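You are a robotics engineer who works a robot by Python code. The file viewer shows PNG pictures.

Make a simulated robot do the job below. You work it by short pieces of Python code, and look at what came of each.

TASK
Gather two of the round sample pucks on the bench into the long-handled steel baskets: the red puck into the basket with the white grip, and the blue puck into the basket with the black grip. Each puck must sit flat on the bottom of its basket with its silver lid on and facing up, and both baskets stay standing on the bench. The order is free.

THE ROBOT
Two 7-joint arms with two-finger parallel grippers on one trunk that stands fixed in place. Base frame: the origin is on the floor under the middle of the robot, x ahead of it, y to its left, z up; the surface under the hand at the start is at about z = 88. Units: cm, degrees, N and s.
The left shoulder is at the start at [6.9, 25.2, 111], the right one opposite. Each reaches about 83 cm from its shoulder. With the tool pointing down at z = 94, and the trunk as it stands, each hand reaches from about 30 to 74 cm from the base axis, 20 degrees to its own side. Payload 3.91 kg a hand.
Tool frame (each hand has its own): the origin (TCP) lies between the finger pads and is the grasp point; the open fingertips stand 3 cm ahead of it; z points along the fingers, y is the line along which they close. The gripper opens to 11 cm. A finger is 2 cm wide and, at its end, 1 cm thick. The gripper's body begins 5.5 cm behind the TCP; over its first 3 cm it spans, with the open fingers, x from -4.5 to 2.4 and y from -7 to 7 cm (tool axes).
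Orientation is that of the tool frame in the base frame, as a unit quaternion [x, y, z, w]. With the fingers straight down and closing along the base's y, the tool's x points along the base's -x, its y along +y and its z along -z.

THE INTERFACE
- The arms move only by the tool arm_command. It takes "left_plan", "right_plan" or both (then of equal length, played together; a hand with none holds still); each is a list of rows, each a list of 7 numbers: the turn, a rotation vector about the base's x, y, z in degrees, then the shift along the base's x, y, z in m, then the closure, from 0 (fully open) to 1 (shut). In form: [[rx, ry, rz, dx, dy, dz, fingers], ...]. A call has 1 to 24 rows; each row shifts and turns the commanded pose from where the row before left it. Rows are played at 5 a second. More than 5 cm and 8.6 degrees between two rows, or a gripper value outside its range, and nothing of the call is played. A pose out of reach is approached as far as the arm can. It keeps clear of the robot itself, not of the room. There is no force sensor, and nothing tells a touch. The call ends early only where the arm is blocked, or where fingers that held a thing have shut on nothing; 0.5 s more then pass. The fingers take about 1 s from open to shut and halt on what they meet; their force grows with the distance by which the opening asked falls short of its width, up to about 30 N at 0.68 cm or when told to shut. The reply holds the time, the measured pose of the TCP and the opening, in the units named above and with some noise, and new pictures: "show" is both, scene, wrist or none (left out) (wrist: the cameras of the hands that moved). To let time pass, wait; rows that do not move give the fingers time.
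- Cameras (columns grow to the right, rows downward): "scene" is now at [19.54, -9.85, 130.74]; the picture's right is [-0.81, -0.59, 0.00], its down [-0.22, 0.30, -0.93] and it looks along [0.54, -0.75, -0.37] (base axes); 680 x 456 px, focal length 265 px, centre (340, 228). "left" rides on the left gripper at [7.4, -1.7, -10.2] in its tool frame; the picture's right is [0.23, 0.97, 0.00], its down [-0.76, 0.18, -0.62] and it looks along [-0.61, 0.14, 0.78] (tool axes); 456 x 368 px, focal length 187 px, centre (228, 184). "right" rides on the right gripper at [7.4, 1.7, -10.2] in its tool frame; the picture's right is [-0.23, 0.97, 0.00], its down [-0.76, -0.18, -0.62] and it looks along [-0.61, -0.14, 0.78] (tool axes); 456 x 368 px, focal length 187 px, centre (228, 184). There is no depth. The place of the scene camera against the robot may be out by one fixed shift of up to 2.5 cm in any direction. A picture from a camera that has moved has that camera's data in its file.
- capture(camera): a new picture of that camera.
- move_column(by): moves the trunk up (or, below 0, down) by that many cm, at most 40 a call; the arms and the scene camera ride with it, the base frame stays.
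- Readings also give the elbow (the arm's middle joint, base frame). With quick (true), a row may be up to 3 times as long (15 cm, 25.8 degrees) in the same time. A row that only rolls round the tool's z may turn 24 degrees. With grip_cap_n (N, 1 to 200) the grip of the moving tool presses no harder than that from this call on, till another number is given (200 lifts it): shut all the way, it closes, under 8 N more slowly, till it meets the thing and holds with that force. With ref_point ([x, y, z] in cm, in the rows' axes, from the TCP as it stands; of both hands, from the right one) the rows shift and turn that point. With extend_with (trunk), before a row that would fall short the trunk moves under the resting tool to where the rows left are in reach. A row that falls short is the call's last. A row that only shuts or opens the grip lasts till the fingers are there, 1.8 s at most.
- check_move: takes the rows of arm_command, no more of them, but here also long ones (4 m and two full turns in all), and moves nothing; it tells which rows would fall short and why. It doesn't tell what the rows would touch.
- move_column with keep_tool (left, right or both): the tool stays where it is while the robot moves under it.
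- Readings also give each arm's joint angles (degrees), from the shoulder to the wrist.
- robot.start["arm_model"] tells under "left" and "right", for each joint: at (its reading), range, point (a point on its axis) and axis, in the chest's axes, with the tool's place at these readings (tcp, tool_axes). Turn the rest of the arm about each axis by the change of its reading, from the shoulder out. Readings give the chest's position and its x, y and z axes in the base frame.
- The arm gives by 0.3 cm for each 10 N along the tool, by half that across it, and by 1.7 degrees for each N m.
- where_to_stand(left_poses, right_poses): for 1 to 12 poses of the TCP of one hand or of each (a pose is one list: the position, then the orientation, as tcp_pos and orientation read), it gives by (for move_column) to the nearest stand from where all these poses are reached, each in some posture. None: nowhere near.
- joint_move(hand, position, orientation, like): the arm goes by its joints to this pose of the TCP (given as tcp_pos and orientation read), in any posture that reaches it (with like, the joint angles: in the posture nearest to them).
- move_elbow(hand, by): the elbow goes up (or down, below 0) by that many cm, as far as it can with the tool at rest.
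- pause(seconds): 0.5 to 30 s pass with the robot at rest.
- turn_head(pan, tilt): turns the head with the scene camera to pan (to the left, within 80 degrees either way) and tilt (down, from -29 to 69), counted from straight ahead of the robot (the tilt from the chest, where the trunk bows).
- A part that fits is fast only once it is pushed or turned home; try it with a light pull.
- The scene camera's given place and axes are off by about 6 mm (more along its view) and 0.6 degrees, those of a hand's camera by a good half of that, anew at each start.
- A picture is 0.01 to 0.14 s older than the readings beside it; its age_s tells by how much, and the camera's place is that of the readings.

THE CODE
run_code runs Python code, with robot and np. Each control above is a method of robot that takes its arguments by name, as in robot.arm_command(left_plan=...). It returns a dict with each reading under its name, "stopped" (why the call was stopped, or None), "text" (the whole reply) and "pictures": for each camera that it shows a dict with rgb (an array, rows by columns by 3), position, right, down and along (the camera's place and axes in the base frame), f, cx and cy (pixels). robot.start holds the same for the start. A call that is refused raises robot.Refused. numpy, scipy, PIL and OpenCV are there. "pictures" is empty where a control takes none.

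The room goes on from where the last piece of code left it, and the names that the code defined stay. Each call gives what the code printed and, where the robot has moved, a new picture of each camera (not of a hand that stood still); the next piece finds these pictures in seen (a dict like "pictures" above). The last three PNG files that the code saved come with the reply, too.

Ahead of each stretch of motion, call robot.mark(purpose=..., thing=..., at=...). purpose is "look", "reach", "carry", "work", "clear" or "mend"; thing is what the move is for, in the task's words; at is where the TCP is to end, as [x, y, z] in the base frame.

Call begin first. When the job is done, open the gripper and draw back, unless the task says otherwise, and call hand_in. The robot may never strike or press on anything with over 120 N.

Request:
begin()

```text
The code runs in /workdir/runs/start0.
clock: 0.0
left_tcp_pos: [43.08, -3.04, 117.56]
left_orientation: [-0.001, 1.0, 0.0, 0.0]
left_finger_gap: 11.0
left_joint angles: [146.5, 5.5, -79.3, 81.0, -64.0, 106.0, -98.1]
left_elbow: [36.31, 25.68, 126.74]
right_tcp_pos: [36.39, -44.98, 118.78]
right_orientation: [-0.001, 1.0, -0.001, 0.002]
right_finger_gap: 11.01
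right_joint angles: [35.0, 120.7, 17.8, 103.6, 126.3, -103.1, 21.2]
right_elbow: [7.84, -53.42, 128.88]
trunk travel left (down, up): [-37.4, 14.0]
chest position: [5.1, -0.01, 111.86]
chest axes: [[0.8742, 0.0, -0.4855], [0.0, 1.0, 0.0], [0.4855, 0.0, 0.8742]]
head pan, tilt: [-54.2, 22.0]
at 0 s; pictures: scene, right, left
```

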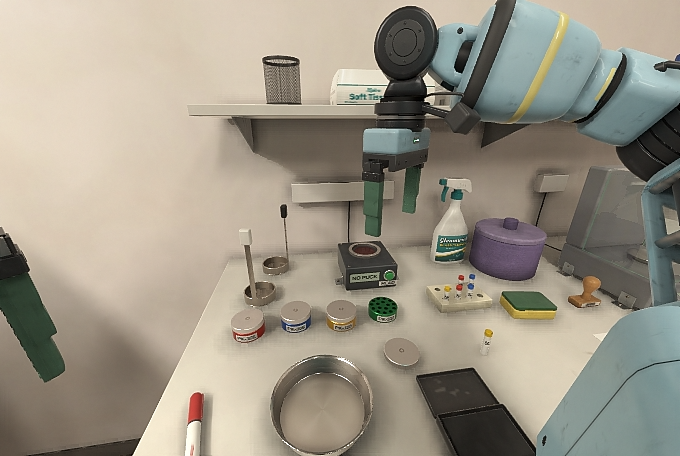

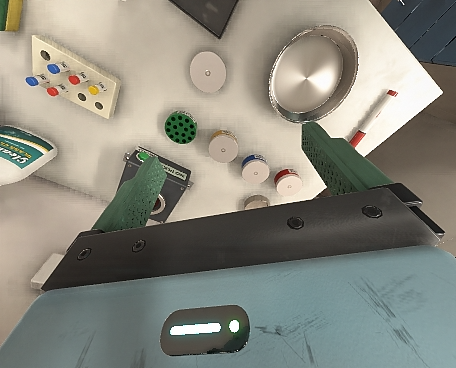

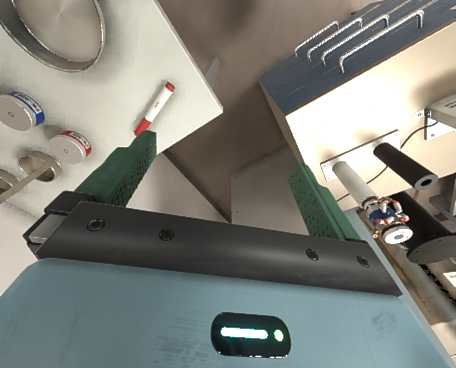

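```python
from PIL import Image
import cv2
S=robot.start
print(S.keys())
for k,p in S['pictures'].items():
    print(k,{a:(np.round(b,4).tolist() if a!='rgb' else b.shape) for a,b in p.items()})
print(S['arm_model'])
def crop(p,box,sc,name):
    im=Image.fromarray(p['rgb']).crop(box); im=im.resize((int(im.width*sc),int(im.height*sc)),Image.BICUBIC); im.save(name)
P0=S['pictures']
crop(P0['scene'],(210,190,430,380),5,'a.png')
crop(P0['right'],(150,90,330,220),6,'b.png')
crop(P0['left'],(0,70,130,210),7,'c.png')
```

```text
dict_keys(['stopped', 'text', 'clock', 'left_tcp_pos', 'left_orientation', 'left_finger_gap', 'left_joint angles', 'left_elbow', 'right_tcp_pos', 'right_orientation', 'right_finger_gap', 'right_joint angles', 'right_elbow', 'trunk travel left (down, up)', 'chest position', 'chest axes', 'head pan, tilt', 'pictures', 'arm_model'])
scene {'position': [19.54, -9.85, 130.74], 'right': [-0.8107, -0.5855, 0.0], 'down': [-0.2193, 0.3037, -0.9272], 'along': [0.5429, -0.7516, -0.3746], 'f': 265.0, 'cx': 340.0, 'cy': 228.0, 'age_s': 0.026, 'rgb': (456, 680, 3)}
right {'position': [28.88, -43.18, 128.85], 'right': [0.2243, 0.9746, 0.0001], 'down': [0.7601, -0.1751, 0.6257], 'along': [0.6098, -0.1403, -0.78], 'f': 186.9, 'cx': 228.0, 'cy': 184.0, 'age_s': 0.052, 'rgb': (368, 456, 3)}
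left {'position': [35.68, -4.72, 127.83], 'right': [-0.2275, 0.9738, -0.001], 'down': [0.7602, 0.1783, 0.6248], 'along': [0.6085, 0.1414, -0.7808], 'f': 186.9, 'cx': 228.0, 'cy': 184.0, 'age_s': 0.046, 'rgb': (368, 456, 3)}
{'left': {'at': [146.54, 5.51, -79.35, 80.96, -64.01, 106.04, -98.13], 'range': [[-66.0, 170.0], [-23.0, 147.0], [-147.0, 147.0], [2.0, 144.0], [-164.0, 164.0], [-115.0, 115.0], [-172.0, 172.0]], 'point': [[2.0, 18.2, 0.0], [2.0, 25.2, 0.0], [7.48, 26.16, 8.29], [19.96, 25.46, 28.18], [21.49, 16.86, 33.59], [21.18, -3.01, 40.04], [23.85, -3.01, 35.23]], 'axis': [[0.0, -1.0, 0.0], [-0.8343, 0.0, 0.5513], [-0.5488, -0.096, -0.8304], [0.8297, -0.184, -0.527], [0.0147, 0.951, -0.3088], [0.8651, 0.1428, 0.4808], [-0.4859, 0.0008, 0.874]], 'slides': [False, False, False, False, False, False, False], 'tcp': [30.41, -3.03, 23.43], 'tool_axes': [[-0.874, -0.0014, -0.4859], [-0.0009, 1.0, -0.0014], [0.4859, -0.0008, -0.874]]}, 'right': {'at': [34.95, 120.66, 17.76, 103.63, 126.26, -103.14, 21.2], 'range': [[-66.0, 170.0], [-23.0, 147.0], [-147.0, 147.0], [2.0, 144.0], [-164.0, 164.0], [-115.0, 115.0], [-172.0, 172.0]], 'point': [[2.0, -18.2, 0.0], [2.0, -25.2, 0.0], [-0.92, -33.79, 4.17], [-5.83, -53.36, 16.19], [0.46, -52.28, 24.25], [14.69, -44.89, 37.63], [17.38, -44.9, 32.83]], 'axis': [[0.0, -1.0, 0.0], [-0.8197, 0.0, -0.5729], [-0.2922, -0.8602, 0.418], [-0.7193, 0.4857, 0.4967], [0.6813, 0.3539, 0.6408], [0.3162, -0.9318, 0.1784], [0.488, -0.0015, -0.8728]], 'slides': [False, False, False, False, False, False, False], 'tcp': [23.96, -44.92, 21.05], 'tool_axes': [[-0.8728, -0.0014, -0.488], [-0.0005, 1.0, -0.002], [0.488, -0.0015, -0.8728]]}}
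at 0 s; pictures: a.png, b.png, c.png
```

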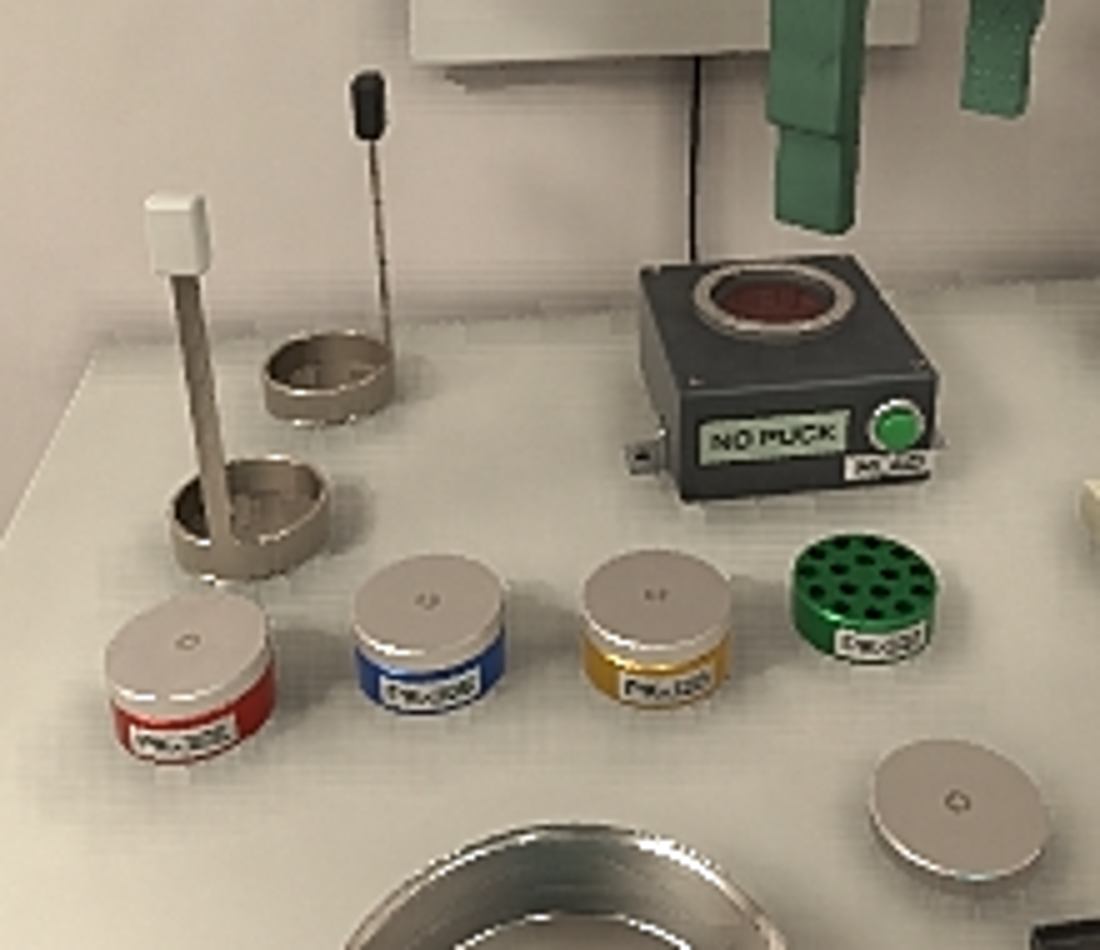

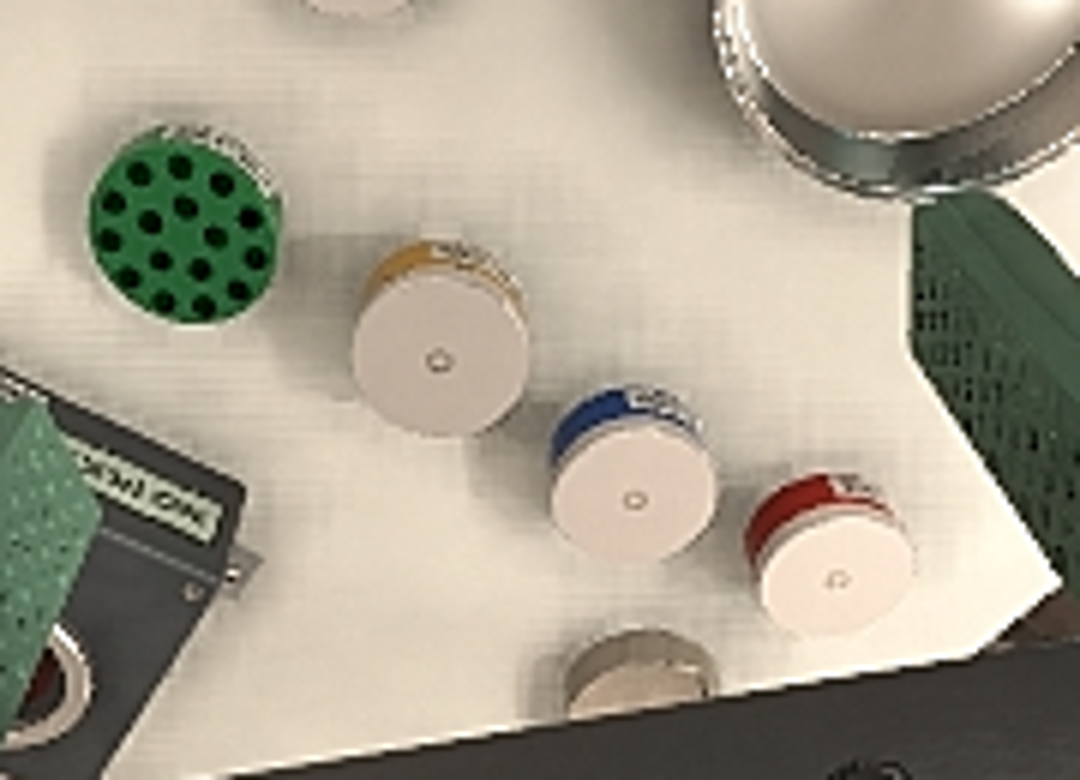

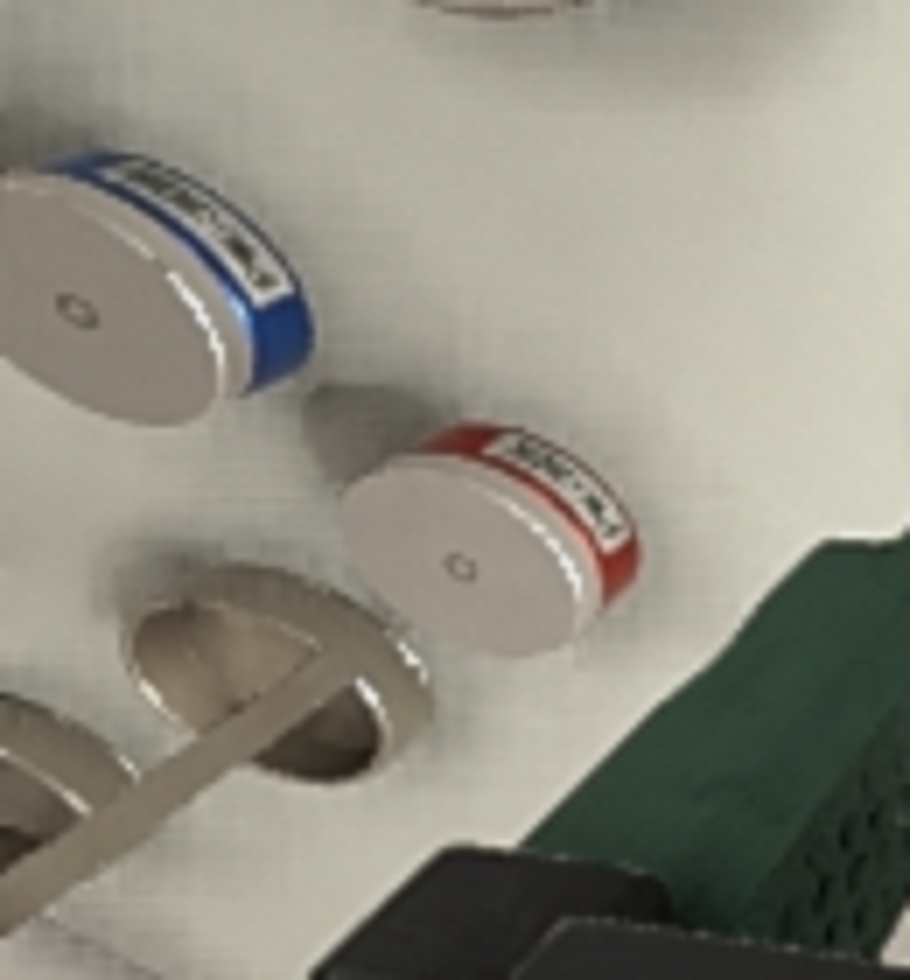

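```python
def ray(p,u,v):
    d=np.array(p['along'])+np.array(p['right'])*(u-p['cx'])/p['f']+np.array(p['down'])*(v-p['cy'])/p['f']
    return np.array(p['position'],float),d/np.linalg.norm(d)
def proj(p,X):
    d=np.asarray(X,float)-np.array(p['position']); z=d@np.array(p['along'])
    return np.stack([p['cx']+p['f']*(d@np.array(p['right']))/z,p['cy']+p['f']*(d@np.array(p['down']))/z],-1)
def tri(rs):
    A=np.zeros((3,3));b=np.zeros(3)
    for o,d in rs:
        M=np.eye(3)-np.outer(d,d);A+=M;b+=M@o
    X=np.linalg.solve(A,b)
    return X.round(2),[round(float(np.linalg.norm(np.cross(X-o,d))),2) for o,d in rs]
def onz(p,u,v,z):
    o,d=ray(p,u,v);return o+d*(z-o[2])/d[2]
obs={'red':{'scene':(247.6,318.2),'right':(289.7,186.5),'left':(65.6,151)},
'blue':{'scene':(295.6,310),'right':(256,173.2),'left':(10.9,114.4)},
'yellow':{'scene':(341.2,308.8),'right':(223.3,150)}}
for n,o in obs.items():
    print(n,tri([ray(P0[k],*v) for k,v in o.items()]))
    if 'left' in o: print(' hands',tri([ray(P0[k],*o[k]) for k in('left','right')]))
    for k in o: print('  ',k,onz(P0[k],*o[k],91.5).round(2))
crop(P0['scene'],(225,195,325,350),8,'a.png')
crop(P0['scene'],(0,0,680,456),2,'b.png')
```

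```text
red (array([ 62.48, -34.71,  91.65]), [0.48, 0.2, 0.46])
 hands (array([ 62.72, -34.52,  91.6 ]), [0.25, 0.25])
   scene [ 62.23 -35.1   91.5 ]
   right [ 62.47 -34.51  91.5 ]
   left [ 63.1  -34.76  91.5 ]
blue (array([ 56.3 , -42.68,  91.53]), [0.63, 0.23, 0.52])
 hands (array([ 56.6 , -42.48,  91.49]), [0.22, 0.22])
   scene [ 55.78 -43.04  91.5 ]
   right [ 56.31 -42.46  91.5 ]
   left [ 56.84 -42.62  91.5 ]
yellow (array([ 47.59, -48.67,  92.25]), [0.33, 0.33])
   scene [ 47.74 -49.35  91.5 ]
   right [ 48.35 -48.74  91.5 ]
at 0 s; pictures: a.png, b.png
```

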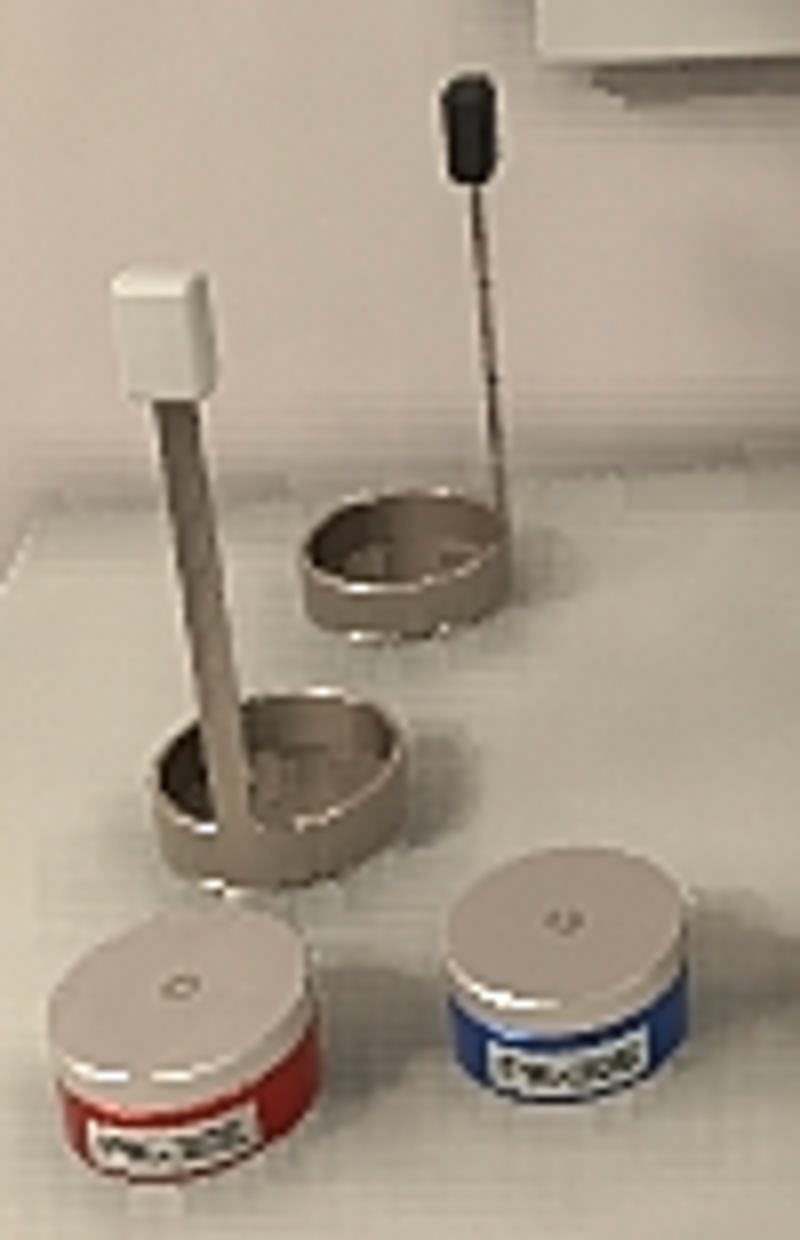

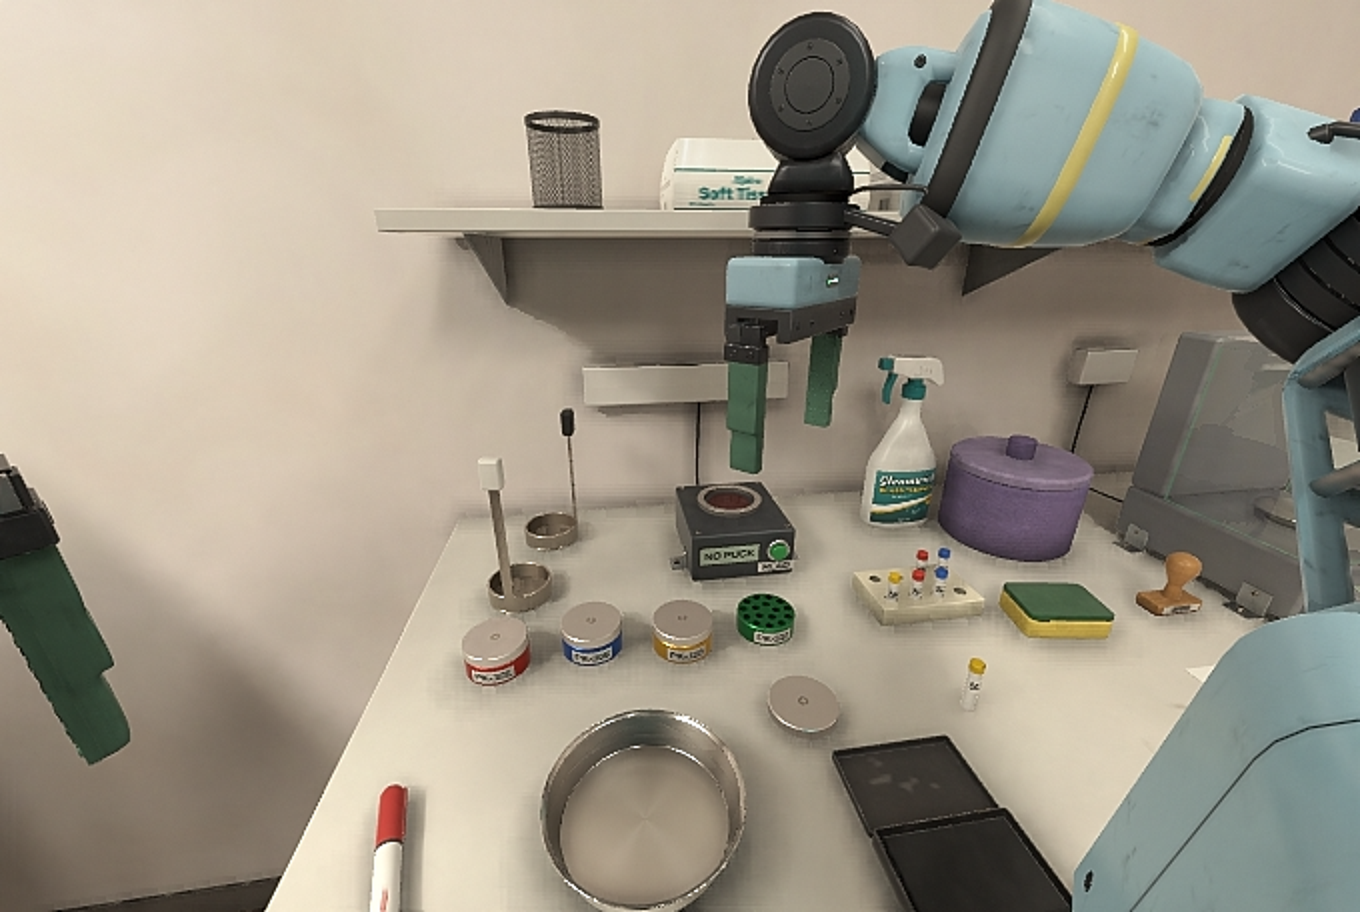

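```python
def avgcap(cam,n=6):
    ps=[robot.capture(camera=cam)['pictures'][cam] for _ in range(n)]
    p=dict(ps[-1]); p['rgb']=np.mean([q['rgb'].astype(float) for q in ps],0).round().astype(np.uint8)
    for k in('position','right','down','along'): p[k]=np.mean([q[k] for q in ps],0)
    return p
A0={c:avgcap(c) for c in('scene','left','right')}
for c in A0: print(c,A0[c]['position'],A0[c]['along'])
def circ(c,r,z,n=90):
    t=np.linspace(0,2*np.pi,n);return np.stack([c[0]+r*np.cos(t),c[1]+r*np.sin(t),z+0*t],1)
def over(p,box,sc,name,curves=(),gamma=1.0):
    im=Image.fromarray(p['rgb']).crop(box); im=np.array(im.resize((int(im.width*sc),int(im.height*sc)),Image.BICUBIC))
    if gamma!=1: im=(255*(im/255.)**gamma).astype(np.uint8)
    for X in curves:
        uv=(proj(p,X)-np.array(box[:2]))*sc
        for q in uv.reshape(-1,2): 
            if np.all(np.abs(q)<1e4): cv2.circle(im,(int(q[0]),int(q[1])),1,(0,255,255),-1)
    Image.fromarray(im).save(name)
s=A0['scene']
f=lambda x,y:(225+x/8,195+y/8)
for z in (90,90.5,91):
    print(z,'white',[onz(s,*f(*q),z).round(1) for q in[(150,785),(408,740),(300,690),(260,835)]])
    print(z,'black',[onz(s,*f(*q),z).round(1) for q in[(299,555),(512,525),(415,489),(395,590)]])
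over(A0['scene'],(235,250,300,315),16,'a.png')
over(A0['left'],(0,120,100,210),11,'b.png')
over(A0['right'],(230,145,310,220),13,'c.png')
```

```text
scene [ 19.54  -9.85 130.74] [ 0.5429 -0.7516 -0.3746]
left [ 35.68  -4.72 127.83] [ 0.6085  0.1414 -0.7808]
right [ 28.88 -43.18 128.85] [ 0.6098 -0.1403 -0.78  ]
90 white [array([ 72.5, -41.2,  90. ]), array([ 67.7, -47.7,  90. ]), array([ 73. , -47.6,  90. ]), array([ 67.6, -41.7,  90. ])]
90 black [array([ 80.4, -53.6,  90. ]), array([ 75.5, -60. ,  90. ]), array([ 80.9, -59.8,  90. ]), array([ 75.5, -54. ,  90. ])]
90.5 white [array([ 71.9, -40.9,  90.5]), array([ 67.1, -47.3,  90.5]), array([ 72.3, -47.1,  90.5]), array([ 67. , -41.3,  90.5])]
90.5 black [array([ 79.7, -53. ,  90.5]), array([ 74.9, -59.4,  90.5]), array([ 80.2, -59.2,  90.5]), array([ 74.8, -53.4,  90.5])]
91 white [array([ 71.2, -40.5,  91. ]), array([ 66.6, -46.8,  91. ]), array([ 71.7, -46.6,  91. ]), array([ 66.4, -40.9,  91. ])]
91 black [array([ 78.9, -52.5,  91. ]), array([ 74.2, -58.8,  91. ]), array([ 79.4, -58.6,  91. ]), array([ 74.1, -52.9,  91. ])]
at 0 s; pictures: a.png, b.png, c.png
```

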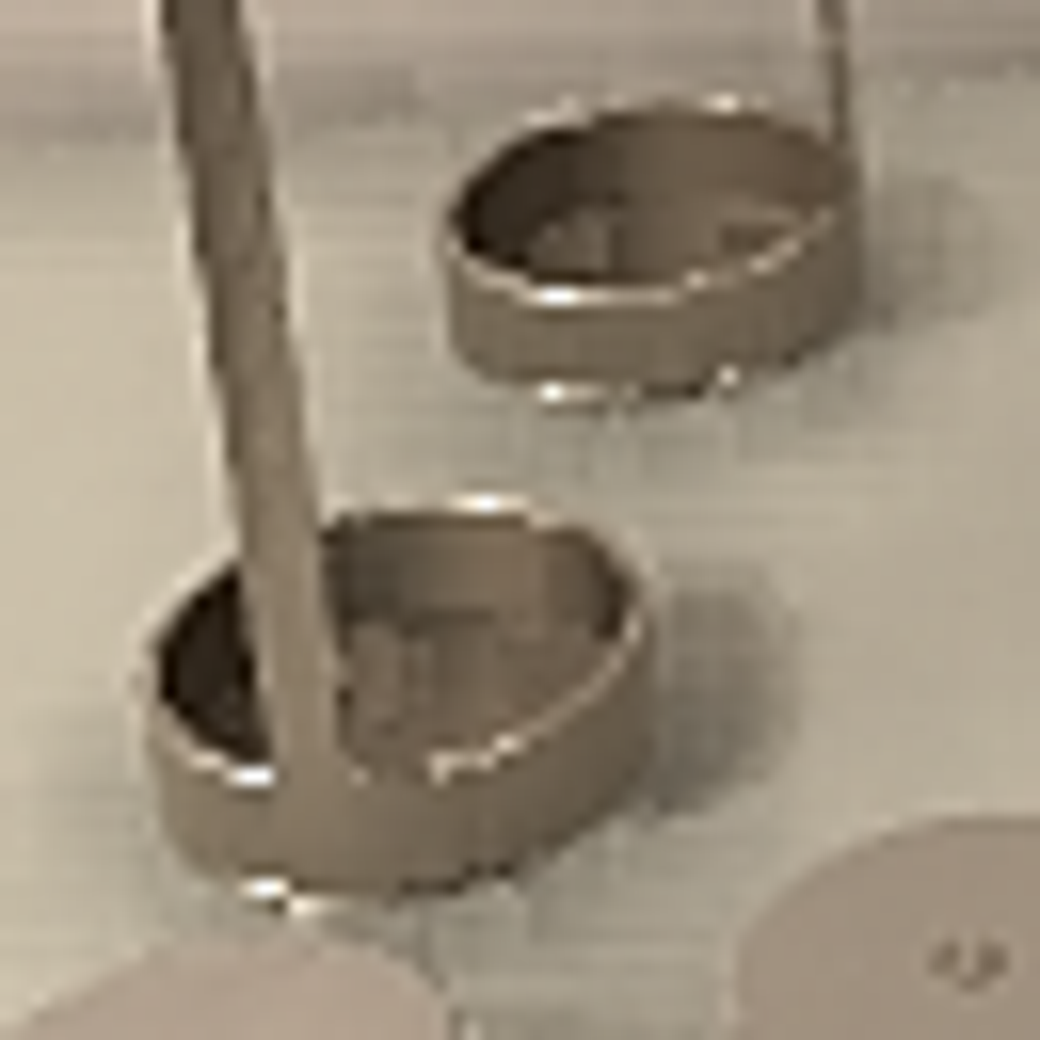

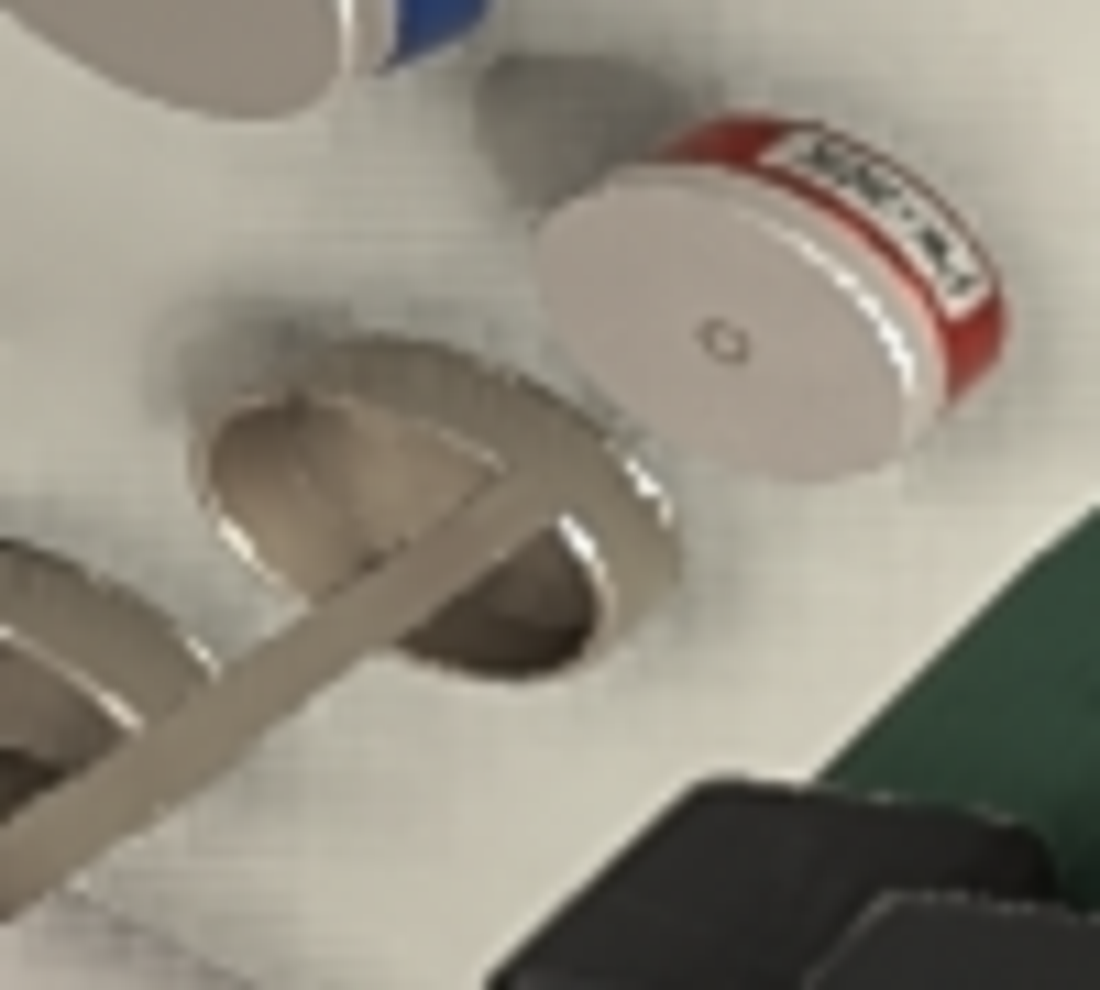

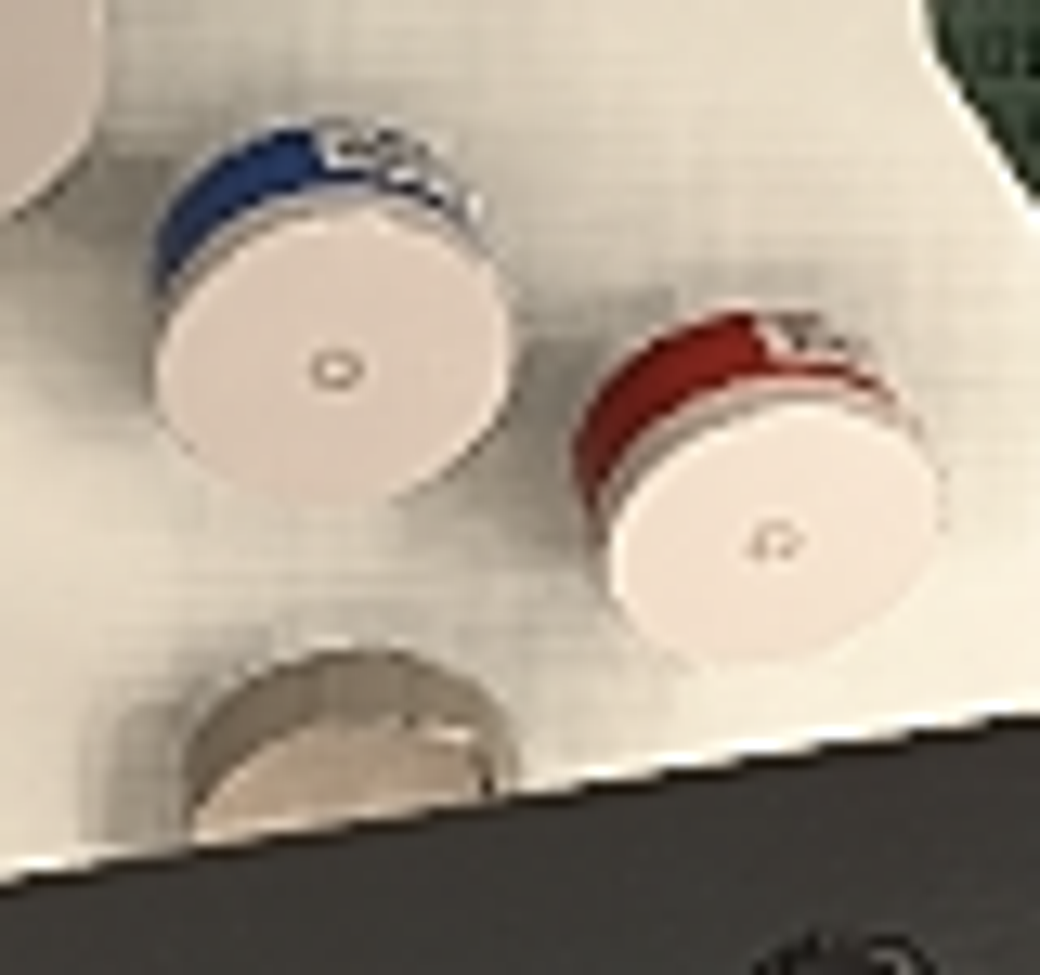

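```python
from scipy.optimize import least_squares
from scipy.spatial.transform import Rotation as Rot
def fitc(p,pts,z,r=None):
    X=np.array([onz(p,u,v,z)[:2] for u,v in pts])
    c0=X.mean(0)
    if r is None:
        o=least_squares(lambda q:np.linalg.norm(X-q[:2],axis=1)-q[2],[*c0,3.5]);return o.x.round(2),np.abs(o.fun).max().round(2)
    d=c0-np.array(p['position'])[:2];c0=c0+2*d/np.linalg.norm(d)
    o=least_squares(lambda q:np.linalg.norm(X-q[:2],axis=1)-r,c0);return o.x.round(2),np.abs(o.fun).max().round(2)
def T(pts,x0,y0,sc):return [(x0+a/sc,y0+b/sc) for a,b in pts]
wr=T([(255,777),(200,755),(445,765),(505,748),(630,635),(485,503),(150,670),(200,585),(600,540)],235,250,16)
wb=T([(165,820),(265,888),(400,897),(500,868),(600,805),(650,740)],235,250,16)
br=T([(555,295),(475,265),(690,283),(760,262),(820,220),(730,103),(570,115),(445,220)],235,250,16)
bb=T([(470,365),(550,392),(650,397),(730,378),(810,345),(858,295)],235,250,16)
s=A0['scene']
for z in(90,90.5,91):print(z,fitc(s,wr,z),fitc(s,br,z))
for z in(87.5,88,88.5):print(z,fitc(s,wb,z,3.95),fitc(s,bb,z,3.95))
l=A0['left']
wrl=T([(235,540),(200,470),(225,410),(330,397),(470,445),(575,535),(605,600),(560,672),(450,672)],0,120,11)
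wbl=T([(320,345),(400,335),(510,375),(600,435),(650,480),(680,560)],0,120,11)
for z in(90,90.5,91):print('L',z,fitc(l,wrl,z))
for z in(87.5,88,88.5):print('L',z,fitc(l,wbl,z,3.95))
r=A0['right']
rt=T([(608,570),(640,490),(720,420),(810,402),(900,435),(940,510),(900,600),(770,668),(660,645)],230,145,13)
rb=T([(575,460),(600,395),(670,335),(740,312),(820,315)],230,145,13)
bt=T([(155,370),(200,280),(280,222),(370,212),(470,255),(512,340),(470,450),(320,508),(200,460)],230,145,13)
bbo=T([(152,270),(180,200),(240,148),(310,125),(390,130)],230,145,13)
print(fitc(r,rt,91.55),fitc(r,bt,91.55))
for z in(87.5,88,88.5):print(z,fitc(r,rb,z,3.35),fitc(r,bbo,z,3.35))
# handles
def vert(p,base,uv):
    o,d=ray(p,*uv);t=((base[:2]-o[:2])@d[:2])/(d[:2]@d[:2]);return (o+t*d).round(1)
hw=onz(s,235+310/16,250+780/16,90.5);print('white handle',hw,onz(l,530/11,120+490/11,90.5),[vert(s,hw,f(*q)) for q in[(160,280),(175,400),(112,290),(210,280)]])
hb=onz(s,235+845/16,250+160/16,90.5);print('black handle',hb,[vert(s,hb,f(*q)) for q in[(468,75),(472,185),(440,100),(497,100)]])
# bench, shelf
print('bench corner',onz(s,228,259,88),onz(s,420,246,88),onz(s,135,450,88))
print('reader',[onz(s,210+a/5,190+b/5,88).round(1) for a,b in[(682,498),(935,480)]])
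```

```text
90 (array([ 70.42, -44.58,   3.85]), np.float64(0.07)) (array([ 78.35, -56.84,   3.81]), np.float64(0.12))
90.5 (array([ 69.79, -44.16,   3.8 ]), np.float64(0.07)) (array([ 77.63, -56.27,   3.77]), np.float64(0.12))
91 (array([ 69.17, -43.73,   3.75]), np.float64(0.07)) (array([ 76.91, -55.69,   3.72]), np.float64(0.11))
87.5 (array([ 70.86, -44.88]), np.float64(0.07)) (array([ 78.74, -57.2 ]), np.float64(0.1))
88 (array([ 70.31, -44.51]), np.float64(0.08)) (array([ 78.1 , -56.69]), np.float64(0.07))
88.5 (array([ 69.76, -44.14]), np.float64(0.1)) (array([ 77.47, -56.17]), np.float64(0.06))
L 90 (array([ 71.36, -44.29,   3.82]), np.float64(0.06))
L 90.5 (array([ 70.88, -43.76,   3.77]), np.float64(0.06))
L 91 (array([ 70.41, -43.24,   3.72]), np.float64(0.06))
L 87.5 (array([ 71.61, -44.64]), np.float64(0.1))
L 88 (array([ 71.22, -44.18]), np.float64(0.1))
L 88.5 (array([ 70.82, -43.72]), np.float64(0.09))
(array([ 62.47, -34.57,   3.31]), np.float64(0.16)) (array([ 56.26, -42.5 ,   3.36]), np.float64(0.08))
87.5 (array([ 63.08, -34.34]), np.float64(0.06)) (array([ 56.76, -42.42]), np.float64(0.04))
88 (array([ 62.71, -34.43]), np.float64(0.04)) (array([ 56.47, -42.41]), np.float64(0.03))
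88.5 (array([ 62.34, -34.51]), np.float64(0.03)) (array([ 56.17, -42.4 ]), np.float64(0.01))
white handle [ 67.81021498 -40.98249361  90.5       ] [ 68.74076919 -40.68857343  90.5       ] [array([ 67.7, -41.1, 108.6]), array([ 67.8, -41. , 105. ]), array([ 68.4, -40. , 108.5]), array([ 67. , -42.2, 108.5])]
black handle [ 75.45285894 -59.44018505  90.5       ] [array([ 75.4, -59.5, 108.6]), array([ 75.5, -59.4, 104.4]), array([ 76.1, -58.7, 107.7]), array([ 74.7, -60.2, 107.6])]
bench corner [ 95.61949839 -51.3116282   88.        ] [ 47.2074811  -98.51091757  88.        ] [ 56.154222   -11.49247335  88.        ]
reader [array([ 53.7, -60.2,  88. ]), array([ 43.3, -69.9,  88. ])]
at 0 s; pictures: none, as the robot has not moved
```

```python
def ori(phi,th,up=True):
    # body of the tool leans th from vertical toward azimuth phi; up: camera (+x) on the upper side
    ph=np.radians(phi);t=np.radians(th);a=np.array([np.cos(ph),np.sin(ph),0])
    z=-(a*np.sin(t)+np.array([0,0,np.cos(t)]))
    x=-a*np.cos(t)+np.array([0,0,np.sin(t)])
    if not up:x=-x
    return Rot.from_matrix(np.stack([x,np.cross(z,x),z],1))
def pose(c,R,zt=91.3,d=2.2):
    return [*(np.array([c[0],c[1],zt])-d*R.as_matrix()[:,2]).round(2).tolist(),*R.as_quat().round(4).tolist()]
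W=np.array([70.4,-44.0]);B=np.array([78.3,-56.2]);RED=np.array([62.55,-34.5]);BLUE=np.array([56.35,-42.45])
o=robot.where_to_stand(right_poses=[pose(W,ori(180,0,False))]);print(o)
for n,c in(('red',RED),('W',W),('B',B)):
    for phi,th in[(180,0),(160,30),(160,45),(160,60),(245,25),(245,40),(115,25),(115,45),(60,20),(300,20)]:
        out=[]
        for up in(True,False):
            o=robot.where_to_stand(right_poses=[pose(c,ori(phi,th,up))]);out.append(o.get('by',o.get('text')))
        print(n,phi,th,out)
```

```text
{'stopped': None, 'text': 'by: None', 'by': None, 'pictures': {}}
red 180 0 [0.0, 0.0]
red 160 30 [0.0, 0.0]
red 160 45 [0.0, 0.0]
red 160 60 [0.0, 0.0]
red 245 25 [-10.0, -10.0]
red 245 40 [-10.0, -10.0]
red 115 25 [0.0, 0.0]
red 115 45 [0.0, 0.0]
red 60 20 [-10.0, -10.0]
red 300 20 [-10.0, -10.0]
W 180 0 [None, None]
W 160 30 [-10.0, -10.0]
W 160 45 [0.0, 0.0]
W 160 60 [0.0, 0.0]
W 245 25 [None, None]
W 245 40 [None, None]
W 115 25 [-10.0, -10.0]
W 115 45 [-10.0, -10.0]
W 60 20 [None, None]
W 300 20 [None, None]
B 180 0 [None, None]
B 160 30 [None, None]
B 160 45 [None, None]
B 160 60 [-20.0, -20.0]
B 245 25 [None, None]
B 245 40 [None, None]
B 115 25 [None, None]
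B 115 45 [None, None]
B 60 20 [None, None]
B 300 20 [None, None]
at 0 s; pictures: scene
```

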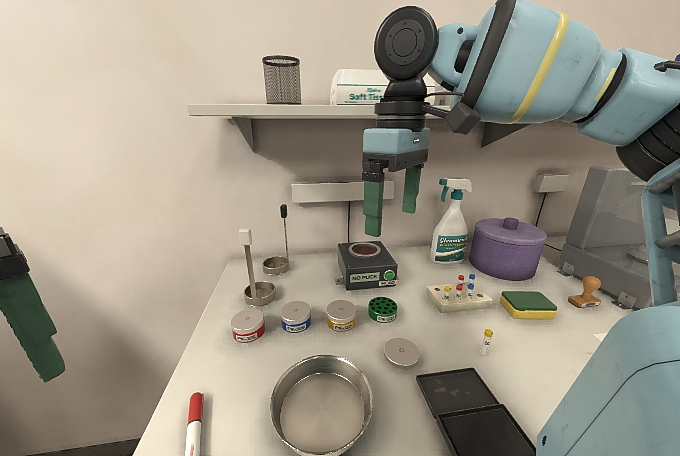

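```python
for n,c in(('W',W),('B',B)):
    print(n)
    for th in(20,30,40,50,60,70,80):
        out=[]
        for phi in range(100,241,10):
            o=robot.where_to_stand(right_poses=[pose(c,ori(phi,th,True))]);out.append('%d:%s'%(phi,'--' if o['by'] is None else int(o['by'])))
        print(th,' '.join(out))
for c in (RED,W):
  for phi,th in[(135,45),(135,60),(135,75),(110,60)]:
    print('left',c,phi,th,robot.where_to_stand(left_poses=[pose(c,ori(phi,th,True))])['text'])
def longrow(p0,R0,p1,R1,g):return [*np.degrees((R1*R0.inv()).as_rotvec()),*((np.array(p1)-np.array(p0))/100),g]
R0=Rot.from_quat(S['right_orientation']);p0=S['right_tcp_pos']
for c,phi,th in[(B,160,60),(B,160,70),(W,200,55)]:
    R1=ori(phi,th);print(robot.check_move(right_plan=[longrow(p0,R0,pose(c,R1)[:3],R1,0)])['text'])
```

```text
W
20 100:-- 110:-- 120:-10 130:-10 140:-10 150:-10 160:-10 170:-10 180:-10 190:-10 200:-10 210:-10 220:-- 230:-- 240:--
30 100:-- 110:-10 120:-10 130:-10 140:-10 150:-10 160:-10 170:-10 180:-10 190:-10 200:-10 210:-10 220:-10 230:-- 240:--
40 100:-10 110:-10 120:-10 130:-10 140:-10 150:-10 160:-10 170:-10 180:-10 190:-10 200:-10 210:-10 220:-10 230:-10 240:--
50 100:-20 110:-20 120:-20 130:-20 140:-10 150:0 160:0 170:0 180:0 190:-10 200:-10 210:-10 220:-10 230:-10 240:--
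60 100:-20 110:-20 120:-20 130:-10 140:0 150:0 160:0 170:0 180:0 190:0 200:-10 210:-20 220:-20 230:-20 240:--
70 100:-30 110:-20 120:-20 130:-10 140:0 150:0 160:0 170:0 180:0 190:0 200:-10 210:-20 220:-20 230:-20 240:--
80 100:-30 110:-30 120:-10 130:-10 140:0 150:0 160:0 170:0 180:0 190:0 200:-10 210:-20 220:-30 230:-30 240:-30
B
20 100:-- 110:-- 120:-- 130:-- 140:-- 150:-- 160:-- 170:-- 180:-- 190:-- 200:-- 210:-- 220:-- 230:-- 240:--
30 100:-- 110:-- 120:-- 130:-- 140:-- 150:-- 160:-- 170:-- 180:-- 190:-- 200:-- 210:-- 220:-- 230:-- 240:--
40 100:-- 110:-- 120:-- 130:-- 140:-- 150:-- 160:-- 170:-- 180:-- 190:-- 200:-- 210:-- 220:-- 230:-- 240:--
50 100:-- 110:-- 120:-- 130:-- 140:-20 150:-20 160:-20 170:-20 180:-- 190:-- 200:-- 210:-- 220:-- 230:-- 240:--
60 100:-- 110:-- 120:-- 130:-20 140:-20 150:-20 160:-20 170:-20 180:-20 190:-20 200:-- 210:-- 220:-- 230:-- 240:--
70 100:-- 110:-- 120:-30 130:-20 140:-20 150:-20 160:-20 170:-20 180:-20 190:-20 200:-- 210:-- 220:-- 230:-- 240:--
80 100:-- 110:-30 120:-30 130:-30 140:-30 150:-30 160:-30 170:-30 180:-30 190:-30 200:-30 210:-- 220:-- 230:-- 240:--
left [ 62.55 -34.5 ] 135 45 by: None
left [ 62.55 -34.5 ] 135 60 by: None
left [ 62.55 -34.5 ] 135 75 by: None
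left [ 62.55 -34.5 ] 110 60 by: None
left [ 70.4 -44. ] 135 45 by: None
left [ 70.4 -44. ] 135 60 by: None
left [ 70.4 -44. ] 135 75 by: None
left [ 70.4 -44. ] 110 60 by: None
every row is in reach
every row is in reach
every row is in reach
at 0 s; pictures: scene
```

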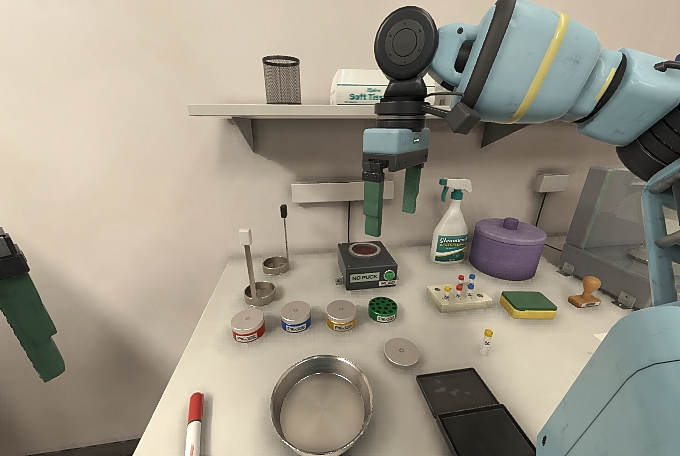

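```python
for n,c in(('W',W),('B',B)):
    print(n)
    for th in(20,30,40,50,60,70,80):
        out=[]
        for phi in range(100,281,10):
            R1=ori(phi,th);t=robot.check_move(right_plan=[longrow(p0,R0,pose(c,R1)[:3],R1,0)])['text']
            out.append('%d:%s'%(phi,'ok' if t.startswith('every') else '--'))
        print(th,' '.join(out))
R1=ori(200,40);print(robot.check_move(right_plan=[longrow(p0,R0,pose(B,R1)[:3],R1,0)]))
AM=S['arm_model']['right'];pts=np.array(AM['point']);print(np.linalg.norm(pts[3]-pts[1]),np.linalg.norm(pts[5]-pts[3]))
```

```text
W
20 100:-- 110:-- 120:ok 130:ok 140:ok 150:ok 160:ok 170:ok 180:ok 190:ok 200:ok 210:ok 220:ok 230:ok 240:-- 250:-- 260:-- 270:-- 280:--
30 100:-- 110:-- 120:ok 130:ok 140:ok 150:ok 160:ok 170:ok 180:ok 190:ok 200:ok 210:ok 220:ok 230:ok 240:-- 250:-- 260:-- 270:-- 280:--
40 100:-- 110:ok 120:ok 130:ok 140:ok 150:ok 160:ok 170:ok 180:ok 190:ok 200:ok 210:ok 220:ok 230:ok 240:ok 250:-- 260:-- 270:-- 280:--
50 100:-- 110:ok 120:ok 130:ok 140:ok 150:ok 160:ok 170:ok 180:ok 190:ok 200:ok 210:ok 220:ok 230:ok 240:-- 250:-- 260:-- 270:-- 280:--
60 100:-- 110:-- 120:ok 130:ok 140:ok 150:ok 160:ok 170:ok 180:ok 190:ok 200:ok 210:ok 220:ok 230:ok 240:-- 250:-- 260:-- 270:-- 280:--
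70 100:-- 110:-- 120:ok 130:ok 140:ok 150:ok 160:ok 170:ok 180:ok 190:ok 200:ok 210:-- 220:-- 230:-- 240:-- 250:-- 260:-- 270:-- 280:--
80 100:-- 110:-- 120:ok 130:ok 140:ok 150:ok 160:ok 170:ok 180:ok 190:-- 200:-- 210:-- 220:-- 230:-- 240:-- 250:-- 260:-- 270:-- 280:--
B
20 100:-- 110:-- 120:-- 130:-- 140:-- 150:-- 160:-- 170:-- 180:-- 190:-- 200:-- 210:-- 220:-- 230:-- 240:-- 250:-- 260:-- 270:-- 280:--
30 100:-- 110:-- 120:-- 130:-- 140:-- 150:-- 160:-- 170:-- 180:-- 190:-- 200:-- 210:-- 220:-- 230:-- 240:-- 250:-- 260:-- 270:-- 280:--
40 100:-- 110:-- 120:-- 130:-- 140:-- 150:-- 160:ok 170:-- 180:-- 190:-- 200:-- 210:-- 220:-- 230:-- 240:-- 250:-- 260:-- 270:-- 280:--
50 100:-- 110:-- 120:-- 130:-- 140:ok 150:ok 160:ok 170:ok 180:-- 190:-- 200:-- 210:-- 220:-- 230:-- 240:-- 250:-- 260:-- 270:-- 280:--
60 100:-- 110:-- 120:-- 130:ok 140:ok 150:ok 160:ok 170:ok 180:ok 190:ok 200:-- 210:-- 220:-- 230:-- 240:-- 250:-- 260:-- 270:-- 280:--
70 100:-- 110:-- 120:-- 130:ok 140:ok 150:ok 160:ok 170:ok 180:-- 190:-- 200:-- 210:-- 220:-- 230:-- 240:-- 250:-- 260:-- 270:-- 280:--
80 100:-- 110:-- 120:-- 130:-- 140:ok 150:ok 160:ok 170:ok 180:ok 190:-- 200:-- 210:-- 220:-- 230:-- 240:-- 250:-- 260:-- 270:-- 280:--
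{'stopped': None, 'text': 'right hand would fall short: row 1 (row 1: the arm is stretched; short by 9.1 cm and 29.0 degrees; no clear posture reaches the last pose from here; with extend_with the robot looks for a place from which the rows are in reach)', 'right hand would fall short': 'row 1 (row 1: the arm is stretched; short by 9.1 cm and 29.0 degrees; no clear posture reaches the last pose from here; with extend_with the robot looks for a place from which the rows are in reach)', 'pictures': {}}
33.41273110657074 30.86235409038008
at 0 s; pictures: scene
```

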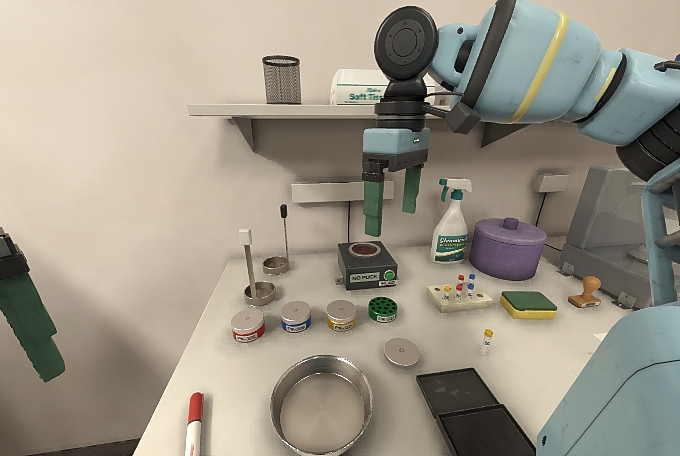

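```python
Rh=ori(180,90)
for z in(125,111,101,91,81,71):
    out=[];last='x'
    for x in np.arange(70,112,1.0):
        b=robot.where_to_stand(right_poses=[[float(x),-25.2,z,*Rh.as_quat()]])['by']
        if b!=last:out.append((float(x),b));last=b
    print(z,out)
for phi,th in[(120,30),(120,45),(120,60),(130,45),(150,35),(200,60),(205,70)]:
    R1=ori(phi,th);print(phi,th,robot.check_move(right_plan=[longrow(p0,R0,pose(B,R1)[:3],R1,0)])['text'])
R1=ori(180,0,False);print(robot.check_move(right_plan=[longrow(p0,R0,pose(W,R1)[:3],R1,0)])['text'])
over(A0['scene'],(340,0,520,245),5,'a.png')
over(A0['scene'],(0,220,90,390),6,'b.png')
```

```text
125 [(70.0, 0.0), (86.0, None)]
111 [(70.0, 0.0), (78.0, -10.0), (88.0, None)]
101 [(70.0, 0.0), (77.0, -10.0), (80.0, -20.0), (91.0, None)]
91 [(70.0, 0.0), (74.0, -10.0), (79.0, -20.0), (82.0, -30.0), (94.0, None)]
81 [(70.0, -10.0), (76.0, -20.0), (81.0, -30.0), (95.0, None)]
71 [(70.0, -20.0), (78.0, -30.0), (94.0, None)]
120 30 right hand would fall short: row 1 (row 1: joint 2 at its end (1 is at the shoulder); short by 9.9 cm and 24.0 degrees; no clear posture reaches the last pose from here; with extend_with the robot looks for a place from which the rows are in reach)
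120 45 right hand would fall short: row 1 (row 1: joint 2 at its end (1 is at the shoulder); short by 7.0 cm and 18.0 degrees; the last pose is in reach with the trunk moved by -20.0 cm; with extend_with the robot looks for a place from which the rows are in reach)
120 60 right hand would fall short: row 1 (row 1: joint 1, 2 at its end (1 is at the shoulder); short by 5.0 cm and 13.0 degrees; the last pose is in reach with the trunk moved by -5.0 cm; with extend_with the robot looks for a place from which the rows are in reach)
130 45 right hand would fall short: row 1 (row 1: joint 2 at its end (1 is at the shoulder); short by 3.1 cm and 8.0 degrees; the last pose is in reach with the trunk moved by -5.0 cm; with extend_with the robot looks for a place from which the rows are in reach)
150 35 right hand would fall short: row 1 (row 1: joint 2 at its end (1 is at the shoulder); short by 3.1 cm and 9.0 degrees; the last pose is in reach with the trunk moved by -15.0 cm; with extend_with the robot looks for a place from which the rows are in reach)
200 60 right hand would fall short: row 1 (row 1: joint 1 at its end (1 is at the shoulder); short by 5.6 cm and 18.0 degrees; the last pose is in reach with the trunk moved by -10.0 cm; with extend_with the robot looks for a place from which the rows are in reach)
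205 70 right hand would fall short: row 1 (row 1: joint 1, 5 at its end (1 is at the shoulder); short by 9.7 cm and 31.0 degrees; the last pose is in reach with the trunk moved by -15.0 cm; with extend_with the robot looks for a place from which the rows are in reach)
right hand would fall short: row 1 (row 1: joint 2 at its end (1 is at the shoulder); short by 4.5 cm and 0.0 degrees; no clear posture reaches the last pose from here; it does with the tool turned by [0.0, -30.0, 0.0] degrees about the base axes; with extend_with the robot looks for a place from which the rows are in reach)
at 0 s; pictures: scene, a.png, b.png
```

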